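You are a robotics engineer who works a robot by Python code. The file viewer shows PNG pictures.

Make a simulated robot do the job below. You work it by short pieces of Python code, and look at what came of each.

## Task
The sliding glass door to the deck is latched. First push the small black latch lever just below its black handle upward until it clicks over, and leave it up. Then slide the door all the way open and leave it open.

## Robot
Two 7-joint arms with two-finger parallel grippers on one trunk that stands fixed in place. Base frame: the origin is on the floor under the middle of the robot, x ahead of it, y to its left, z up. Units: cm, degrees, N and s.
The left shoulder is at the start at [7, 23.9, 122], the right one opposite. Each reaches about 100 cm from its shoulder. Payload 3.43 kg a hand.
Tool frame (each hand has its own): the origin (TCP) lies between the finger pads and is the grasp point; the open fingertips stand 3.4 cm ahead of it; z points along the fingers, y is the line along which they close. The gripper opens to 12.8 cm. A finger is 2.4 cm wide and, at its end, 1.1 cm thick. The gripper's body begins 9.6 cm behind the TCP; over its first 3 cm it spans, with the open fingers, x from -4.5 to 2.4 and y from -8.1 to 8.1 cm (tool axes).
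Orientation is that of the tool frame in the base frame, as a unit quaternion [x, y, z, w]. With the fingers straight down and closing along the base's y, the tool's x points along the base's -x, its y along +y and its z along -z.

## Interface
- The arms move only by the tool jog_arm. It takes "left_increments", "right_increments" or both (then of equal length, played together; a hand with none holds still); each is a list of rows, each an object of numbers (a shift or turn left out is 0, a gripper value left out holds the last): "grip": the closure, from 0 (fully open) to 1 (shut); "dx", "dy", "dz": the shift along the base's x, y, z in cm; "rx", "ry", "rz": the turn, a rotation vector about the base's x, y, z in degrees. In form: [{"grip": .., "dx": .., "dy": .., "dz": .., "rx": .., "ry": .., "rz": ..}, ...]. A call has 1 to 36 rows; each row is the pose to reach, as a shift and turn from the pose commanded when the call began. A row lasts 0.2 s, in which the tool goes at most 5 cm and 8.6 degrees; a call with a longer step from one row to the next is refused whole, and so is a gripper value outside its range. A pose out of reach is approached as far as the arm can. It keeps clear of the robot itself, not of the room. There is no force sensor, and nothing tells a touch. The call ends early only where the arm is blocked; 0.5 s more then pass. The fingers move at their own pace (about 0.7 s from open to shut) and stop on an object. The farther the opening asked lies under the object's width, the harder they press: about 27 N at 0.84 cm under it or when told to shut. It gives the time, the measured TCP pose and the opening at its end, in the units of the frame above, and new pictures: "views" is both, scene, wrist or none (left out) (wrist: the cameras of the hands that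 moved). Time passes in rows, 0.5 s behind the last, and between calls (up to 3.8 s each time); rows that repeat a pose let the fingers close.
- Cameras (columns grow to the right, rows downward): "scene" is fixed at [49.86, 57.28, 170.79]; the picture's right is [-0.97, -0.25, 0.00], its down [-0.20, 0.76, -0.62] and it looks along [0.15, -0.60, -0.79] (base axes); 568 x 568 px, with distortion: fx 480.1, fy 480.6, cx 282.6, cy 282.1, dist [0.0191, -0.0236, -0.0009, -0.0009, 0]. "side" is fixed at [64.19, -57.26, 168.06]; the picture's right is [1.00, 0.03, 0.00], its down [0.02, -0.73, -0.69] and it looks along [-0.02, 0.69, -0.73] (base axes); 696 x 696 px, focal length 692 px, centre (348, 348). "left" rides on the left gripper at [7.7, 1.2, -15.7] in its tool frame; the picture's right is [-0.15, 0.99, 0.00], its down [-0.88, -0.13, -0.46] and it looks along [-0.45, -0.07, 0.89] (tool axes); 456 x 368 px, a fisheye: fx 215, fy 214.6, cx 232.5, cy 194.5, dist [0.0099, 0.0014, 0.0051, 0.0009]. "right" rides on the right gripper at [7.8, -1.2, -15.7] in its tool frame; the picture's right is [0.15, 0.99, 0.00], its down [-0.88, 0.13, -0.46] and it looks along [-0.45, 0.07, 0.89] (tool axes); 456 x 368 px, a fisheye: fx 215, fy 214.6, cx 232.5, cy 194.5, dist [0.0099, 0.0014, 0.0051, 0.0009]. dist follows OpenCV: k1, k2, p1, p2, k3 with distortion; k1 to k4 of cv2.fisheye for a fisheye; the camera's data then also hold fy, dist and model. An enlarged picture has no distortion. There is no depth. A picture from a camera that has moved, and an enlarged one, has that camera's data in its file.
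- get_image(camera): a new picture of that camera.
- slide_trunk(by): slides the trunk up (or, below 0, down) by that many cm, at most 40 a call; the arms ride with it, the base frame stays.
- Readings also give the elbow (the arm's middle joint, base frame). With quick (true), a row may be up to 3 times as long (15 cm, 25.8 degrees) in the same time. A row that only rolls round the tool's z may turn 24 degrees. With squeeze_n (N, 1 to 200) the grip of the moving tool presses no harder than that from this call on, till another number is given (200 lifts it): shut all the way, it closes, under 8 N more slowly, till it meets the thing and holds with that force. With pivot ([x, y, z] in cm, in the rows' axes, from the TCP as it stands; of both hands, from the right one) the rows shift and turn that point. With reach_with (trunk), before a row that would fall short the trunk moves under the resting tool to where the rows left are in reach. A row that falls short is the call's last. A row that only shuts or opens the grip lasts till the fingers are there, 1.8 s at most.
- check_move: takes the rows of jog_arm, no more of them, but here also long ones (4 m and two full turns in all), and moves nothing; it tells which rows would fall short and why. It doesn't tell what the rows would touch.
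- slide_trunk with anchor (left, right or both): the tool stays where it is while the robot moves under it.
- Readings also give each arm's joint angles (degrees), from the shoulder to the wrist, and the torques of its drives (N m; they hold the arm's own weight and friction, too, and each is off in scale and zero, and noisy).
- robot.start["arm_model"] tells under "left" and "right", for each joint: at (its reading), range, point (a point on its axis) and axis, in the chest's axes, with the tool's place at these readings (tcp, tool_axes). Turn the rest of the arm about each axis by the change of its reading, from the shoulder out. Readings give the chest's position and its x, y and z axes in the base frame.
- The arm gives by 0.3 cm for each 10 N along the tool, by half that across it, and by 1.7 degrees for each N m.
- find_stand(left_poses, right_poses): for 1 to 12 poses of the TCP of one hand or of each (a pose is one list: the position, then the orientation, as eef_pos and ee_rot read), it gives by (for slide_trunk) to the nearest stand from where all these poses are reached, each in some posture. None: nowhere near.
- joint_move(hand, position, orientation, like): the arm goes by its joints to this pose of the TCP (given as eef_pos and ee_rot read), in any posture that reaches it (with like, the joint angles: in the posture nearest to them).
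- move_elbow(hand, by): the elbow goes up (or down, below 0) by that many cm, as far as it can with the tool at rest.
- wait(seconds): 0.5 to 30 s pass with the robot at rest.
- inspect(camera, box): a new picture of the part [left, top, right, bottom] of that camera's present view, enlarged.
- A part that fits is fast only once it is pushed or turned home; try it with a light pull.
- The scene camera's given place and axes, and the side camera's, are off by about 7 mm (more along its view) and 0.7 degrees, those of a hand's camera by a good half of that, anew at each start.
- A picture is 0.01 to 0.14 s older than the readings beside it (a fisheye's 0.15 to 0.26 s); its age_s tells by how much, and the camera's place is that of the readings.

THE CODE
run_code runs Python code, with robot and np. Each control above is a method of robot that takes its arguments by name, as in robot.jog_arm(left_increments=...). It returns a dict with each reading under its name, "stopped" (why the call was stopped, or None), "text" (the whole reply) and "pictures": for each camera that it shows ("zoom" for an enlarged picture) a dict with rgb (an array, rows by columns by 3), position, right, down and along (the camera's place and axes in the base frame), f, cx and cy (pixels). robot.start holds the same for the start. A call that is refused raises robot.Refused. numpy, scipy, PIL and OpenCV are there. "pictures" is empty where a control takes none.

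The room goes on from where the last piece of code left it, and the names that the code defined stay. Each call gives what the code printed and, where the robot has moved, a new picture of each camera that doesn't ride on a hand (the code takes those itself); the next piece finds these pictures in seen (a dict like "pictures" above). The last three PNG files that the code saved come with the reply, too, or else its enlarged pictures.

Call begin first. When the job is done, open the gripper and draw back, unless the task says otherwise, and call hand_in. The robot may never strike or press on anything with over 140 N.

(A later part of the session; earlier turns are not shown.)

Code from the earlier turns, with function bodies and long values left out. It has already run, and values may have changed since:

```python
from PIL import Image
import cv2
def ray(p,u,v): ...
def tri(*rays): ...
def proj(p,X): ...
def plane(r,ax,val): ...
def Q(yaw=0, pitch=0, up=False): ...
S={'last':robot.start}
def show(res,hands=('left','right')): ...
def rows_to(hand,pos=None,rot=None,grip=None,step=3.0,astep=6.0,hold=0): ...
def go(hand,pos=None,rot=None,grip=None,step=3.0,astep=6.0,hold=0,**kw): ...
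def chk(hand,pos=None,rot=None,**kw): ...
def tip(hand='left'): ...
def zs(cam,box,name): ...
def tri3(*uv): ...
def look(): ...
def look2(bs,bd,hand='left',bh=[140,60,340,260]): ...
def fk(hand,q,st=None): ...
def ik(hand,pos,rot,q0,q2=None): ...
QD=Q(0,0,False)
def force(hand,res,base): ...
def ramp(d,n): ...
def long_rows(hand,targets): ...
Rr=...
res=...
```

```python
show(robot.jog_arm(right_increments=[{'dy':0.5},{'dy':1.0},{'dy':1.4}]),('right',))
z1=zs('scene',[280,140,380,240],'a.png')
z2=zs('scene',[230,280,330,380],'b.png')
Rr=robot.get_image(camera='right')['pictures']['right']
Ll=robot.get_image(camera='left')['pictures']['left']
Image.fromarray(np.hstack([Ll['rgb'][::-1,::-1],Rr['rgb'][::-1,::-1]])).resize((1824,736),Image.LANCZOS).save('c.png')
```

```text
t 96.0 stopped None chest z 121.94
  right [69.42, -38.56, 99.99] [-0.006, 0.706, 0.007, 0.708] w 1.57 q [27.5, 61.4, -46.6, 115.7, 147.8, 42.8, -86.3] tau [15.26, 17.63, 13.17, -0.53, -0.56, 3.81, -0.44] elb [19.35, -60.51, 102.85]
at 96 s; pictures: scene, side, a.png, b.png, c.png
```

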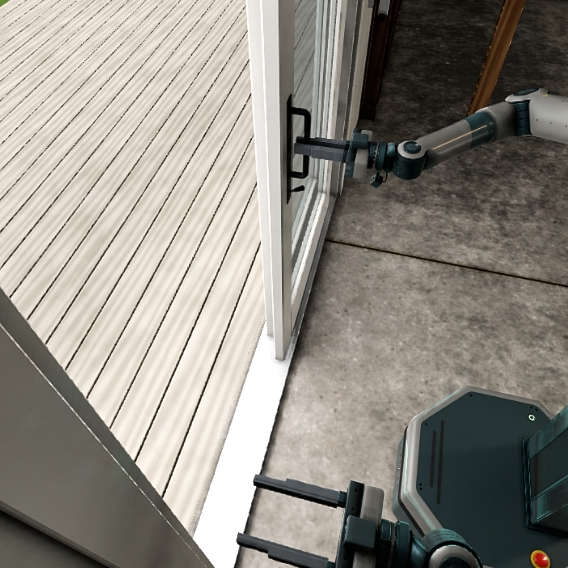

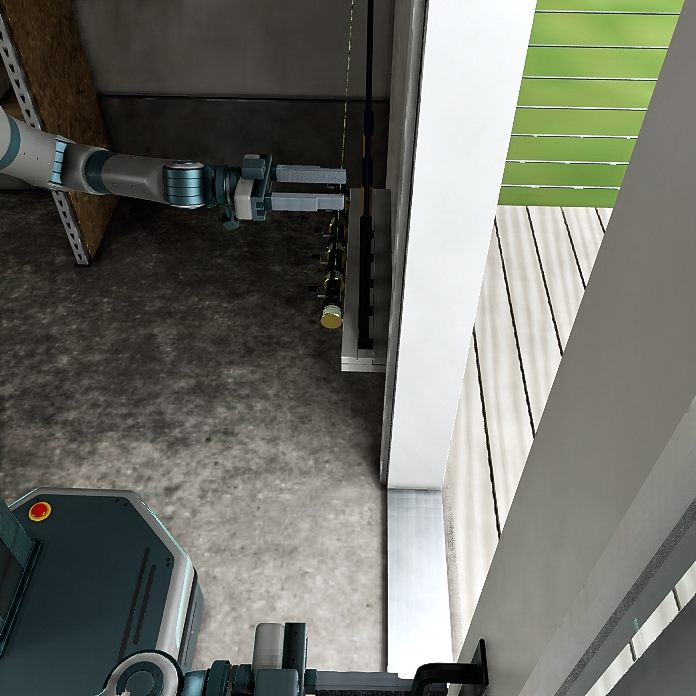

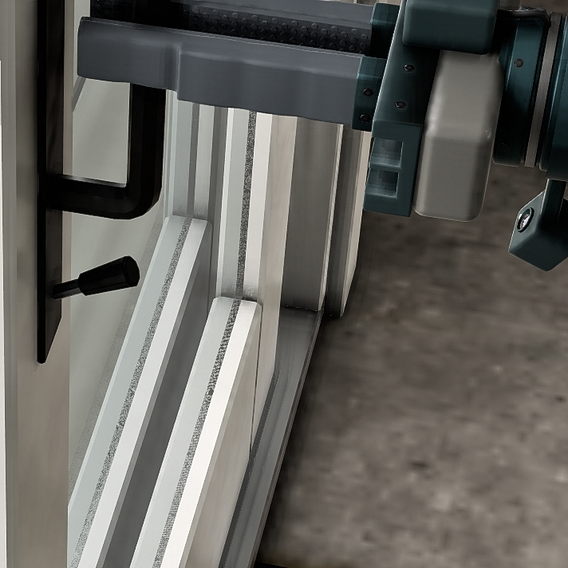

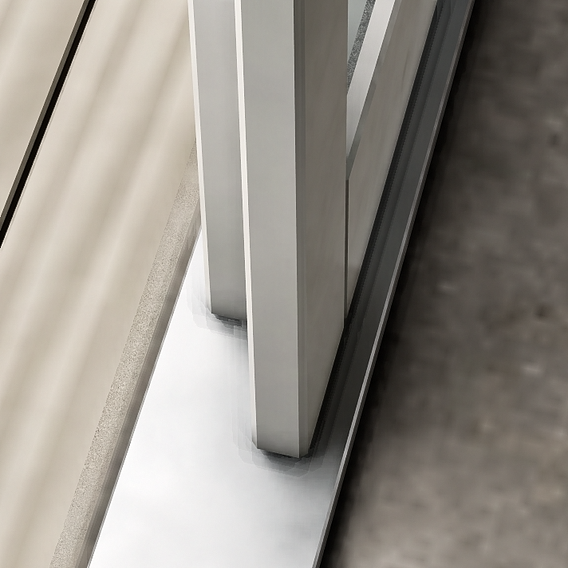

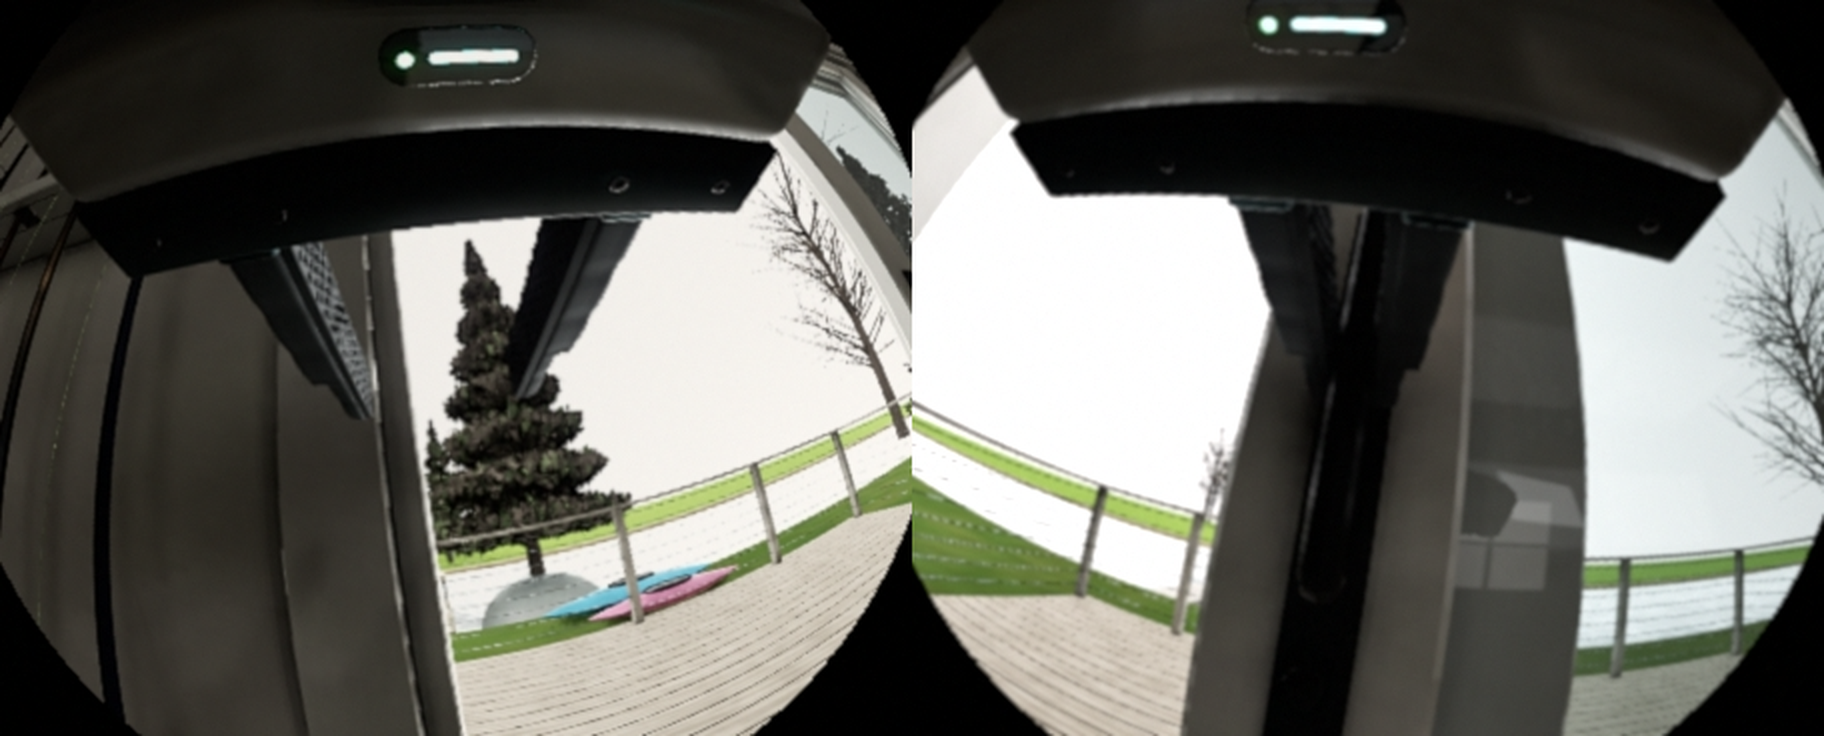

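```python
prev=S['last']
res=robot.jog_arm(right_increments=[{'dy':-0.4*i} for i in range(1,7)]);show(res,('right',));print(force('right',res,prev))
if res['right_eef_pos'][1]>-38.9:
    res2=robot.jog_arm(right_increments=[{'dy':0.5*i} for i in range(1,7)]);show(res2,('right',));print(force('right',res2,prev))
```

```text
t 97.9 stopped None chest z 121.94
  right [69.44, -39.02, 100.02] [-0.014, 0.706, 0.018, 0.707] w 2.49 q [25.3, 62.7, -44.2, 114.7, 146.6, 39.2, -83.9] tau [12.86, 31.54, 18.7, -14.09, 0.2, 11.4, -0.3] elb [18.47, -61.12, 103.28]
[ -4.2 -30.8  -1.6]
at 98 s; pictures: scene, side
```

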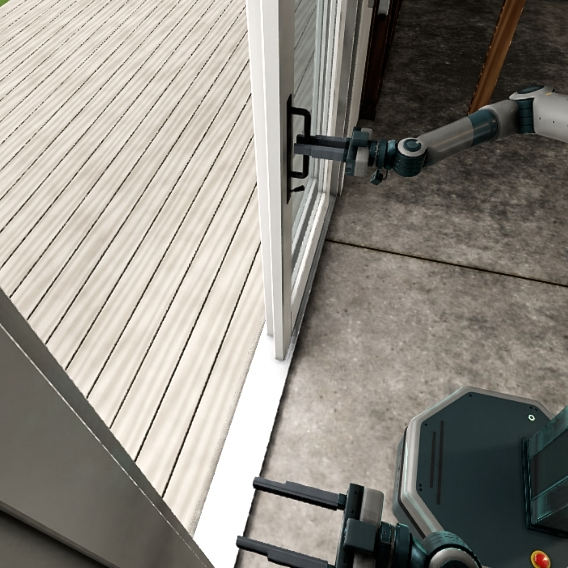

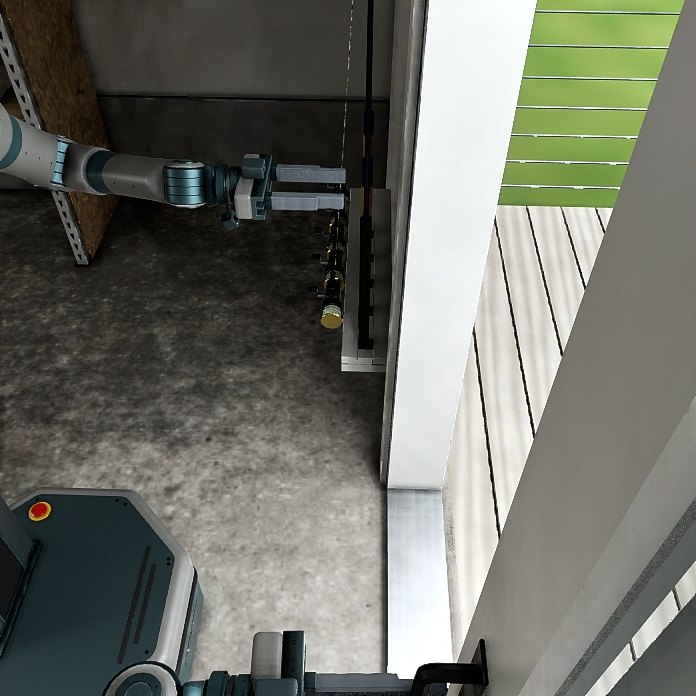

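```python
res2=robot.jog_arm(right_increments=[{'dy':0.5*i} for i in range(1,7)]);show(res2,('right',));print(force('right',res2,prev))
show(robot.jog_arm(right_increments=[{'grip':0.45}]),('right',))
y=S['last']['right_eef_pos'][1]
go('right',[58,y,100],QD,step=2)
show(robot.jog_arm(left_increments=[{'grip':0}],right_increments=[{'grip':0}]))
z1=zs('scene',[240,80,370,210],'a.png')
z3=zs('scene',[230,280,330,380],'b.png')
z4=zs('right',[150,0,350,200],'c.png')
print('shift of door foot',cv2.phaseCorrelate(z2['rgb'][380:500,220:340].mean(2),z3['rgb'][380:500,220:340].mean(2)))
```

```text
t 101.8 stopped None chest z 122.02
  right [69.43, -38.46, 99.96] [-0.004, 0.707, 0.004, 0.708] w 1.61 q [27.3, 60.7, -46.0, 115.9, 148.4, 43.5, -87.7] tau [14.01, 13.26, 10.06, 3.84, -0.37, 1.13, -0.42] elb [19.51, -59.86, 102.66]
[-2.7  9.6 -1.1]
t 102.7 stopped None chest z 122.02
  right [69.39, -38.72, 100.03] [-0.002, 0.707, 0.002, 0.707] w 7.02 q [27.1, 61.0, -45.9, 116.0, 148.6, 43.8, -87.5] tau [13.18, 10.79, 9.29, 5.15, -0.47, -0.17, -0.38] elb [19.22, -60.28, 102.53]
t 105.0 stopped None chest z 122.02
  right [58.13, -38.69, 99.92] [0.002, 0.705, 0.0, 0.71] w 7.02 q [12.5, 71.2, -44.1, 131.7, 138.5, 54.6, -78.6] tau [8.29, 12.21, 7.8, 5.9, -0.56, 0.1, -0.43] elb [12.67, -63.77, 107.06]
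t 105.9 stopped None chest z 122.02
  left [56.94, 41.98, 100.03] [0.003, 0.709, 0.001, 0.705] w 12.79 q [-14.3, 49.9, 0.9, 131.1, -18.1, -33.1, 64.1] tau [8.63, 11.85, 6.45, 5.8, -0.31, 0.67, -0.19] elb [3.13, 56.62, 94.63]
  right [58.05, -38.58, 99.89] [0.002, 0.705, 0.001, 0.709] w 12.79 q [12.6, 71.1, -44.2, 132.0, 138.7, 54.8, -78.9] tau [8.45, 13.11, 7.9, 5.55, -0.7, -0.04, -0.34] elb [13.0, -63.94, 106.76]
shift of door foot ((-0.00504485263370924, -0.018835948785905998), 0.9820991159935215)
at 106 s; pictures: scene, side, a.png, b.png, c.png
```

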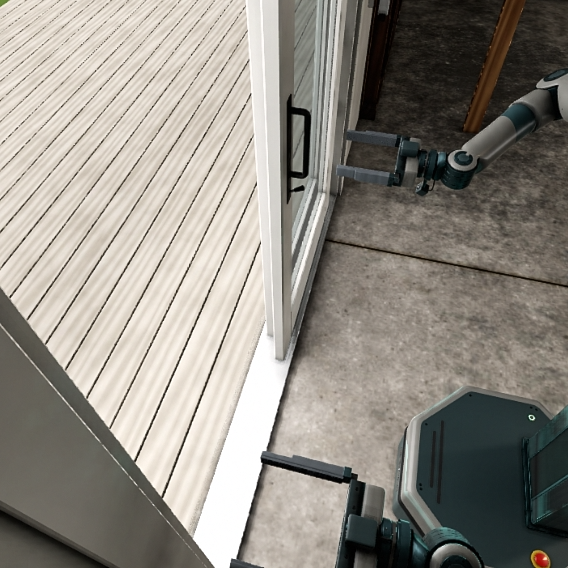

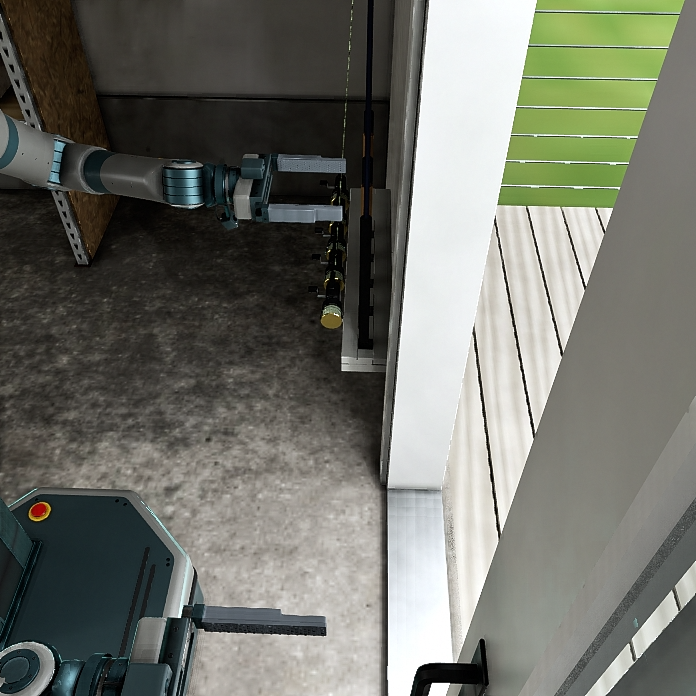

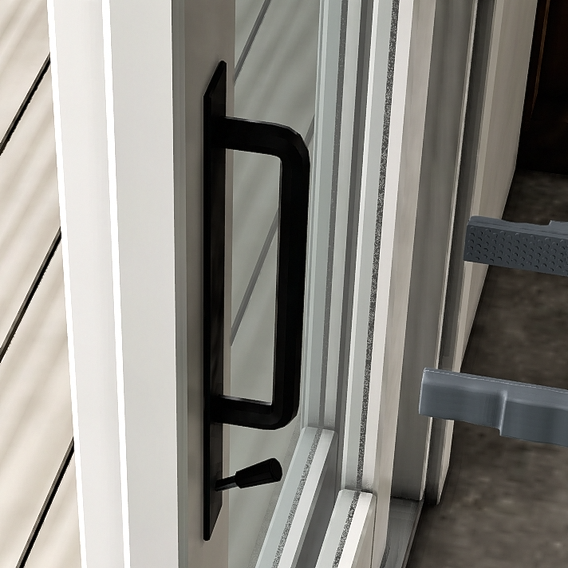

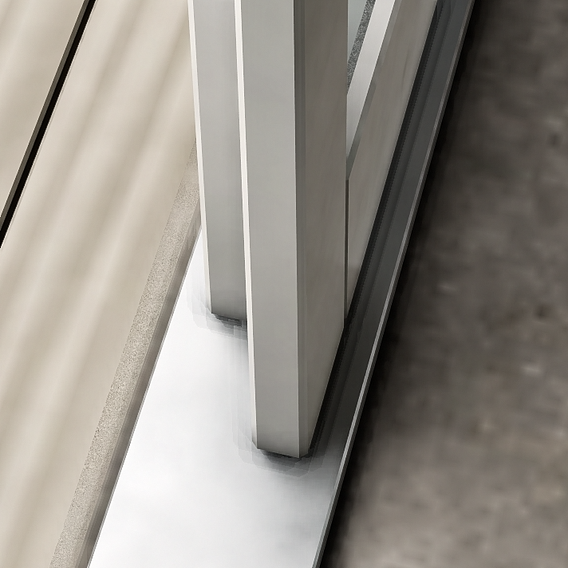

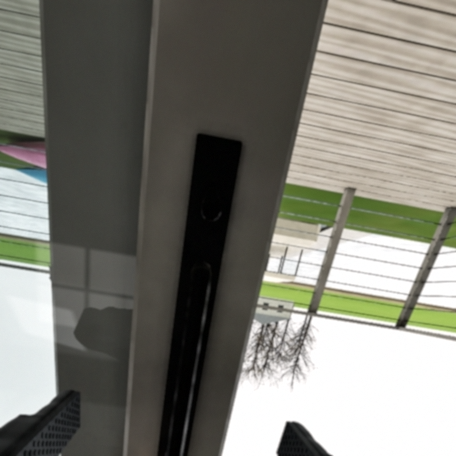

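Request:
hand_in()

```text
Handed in.
```

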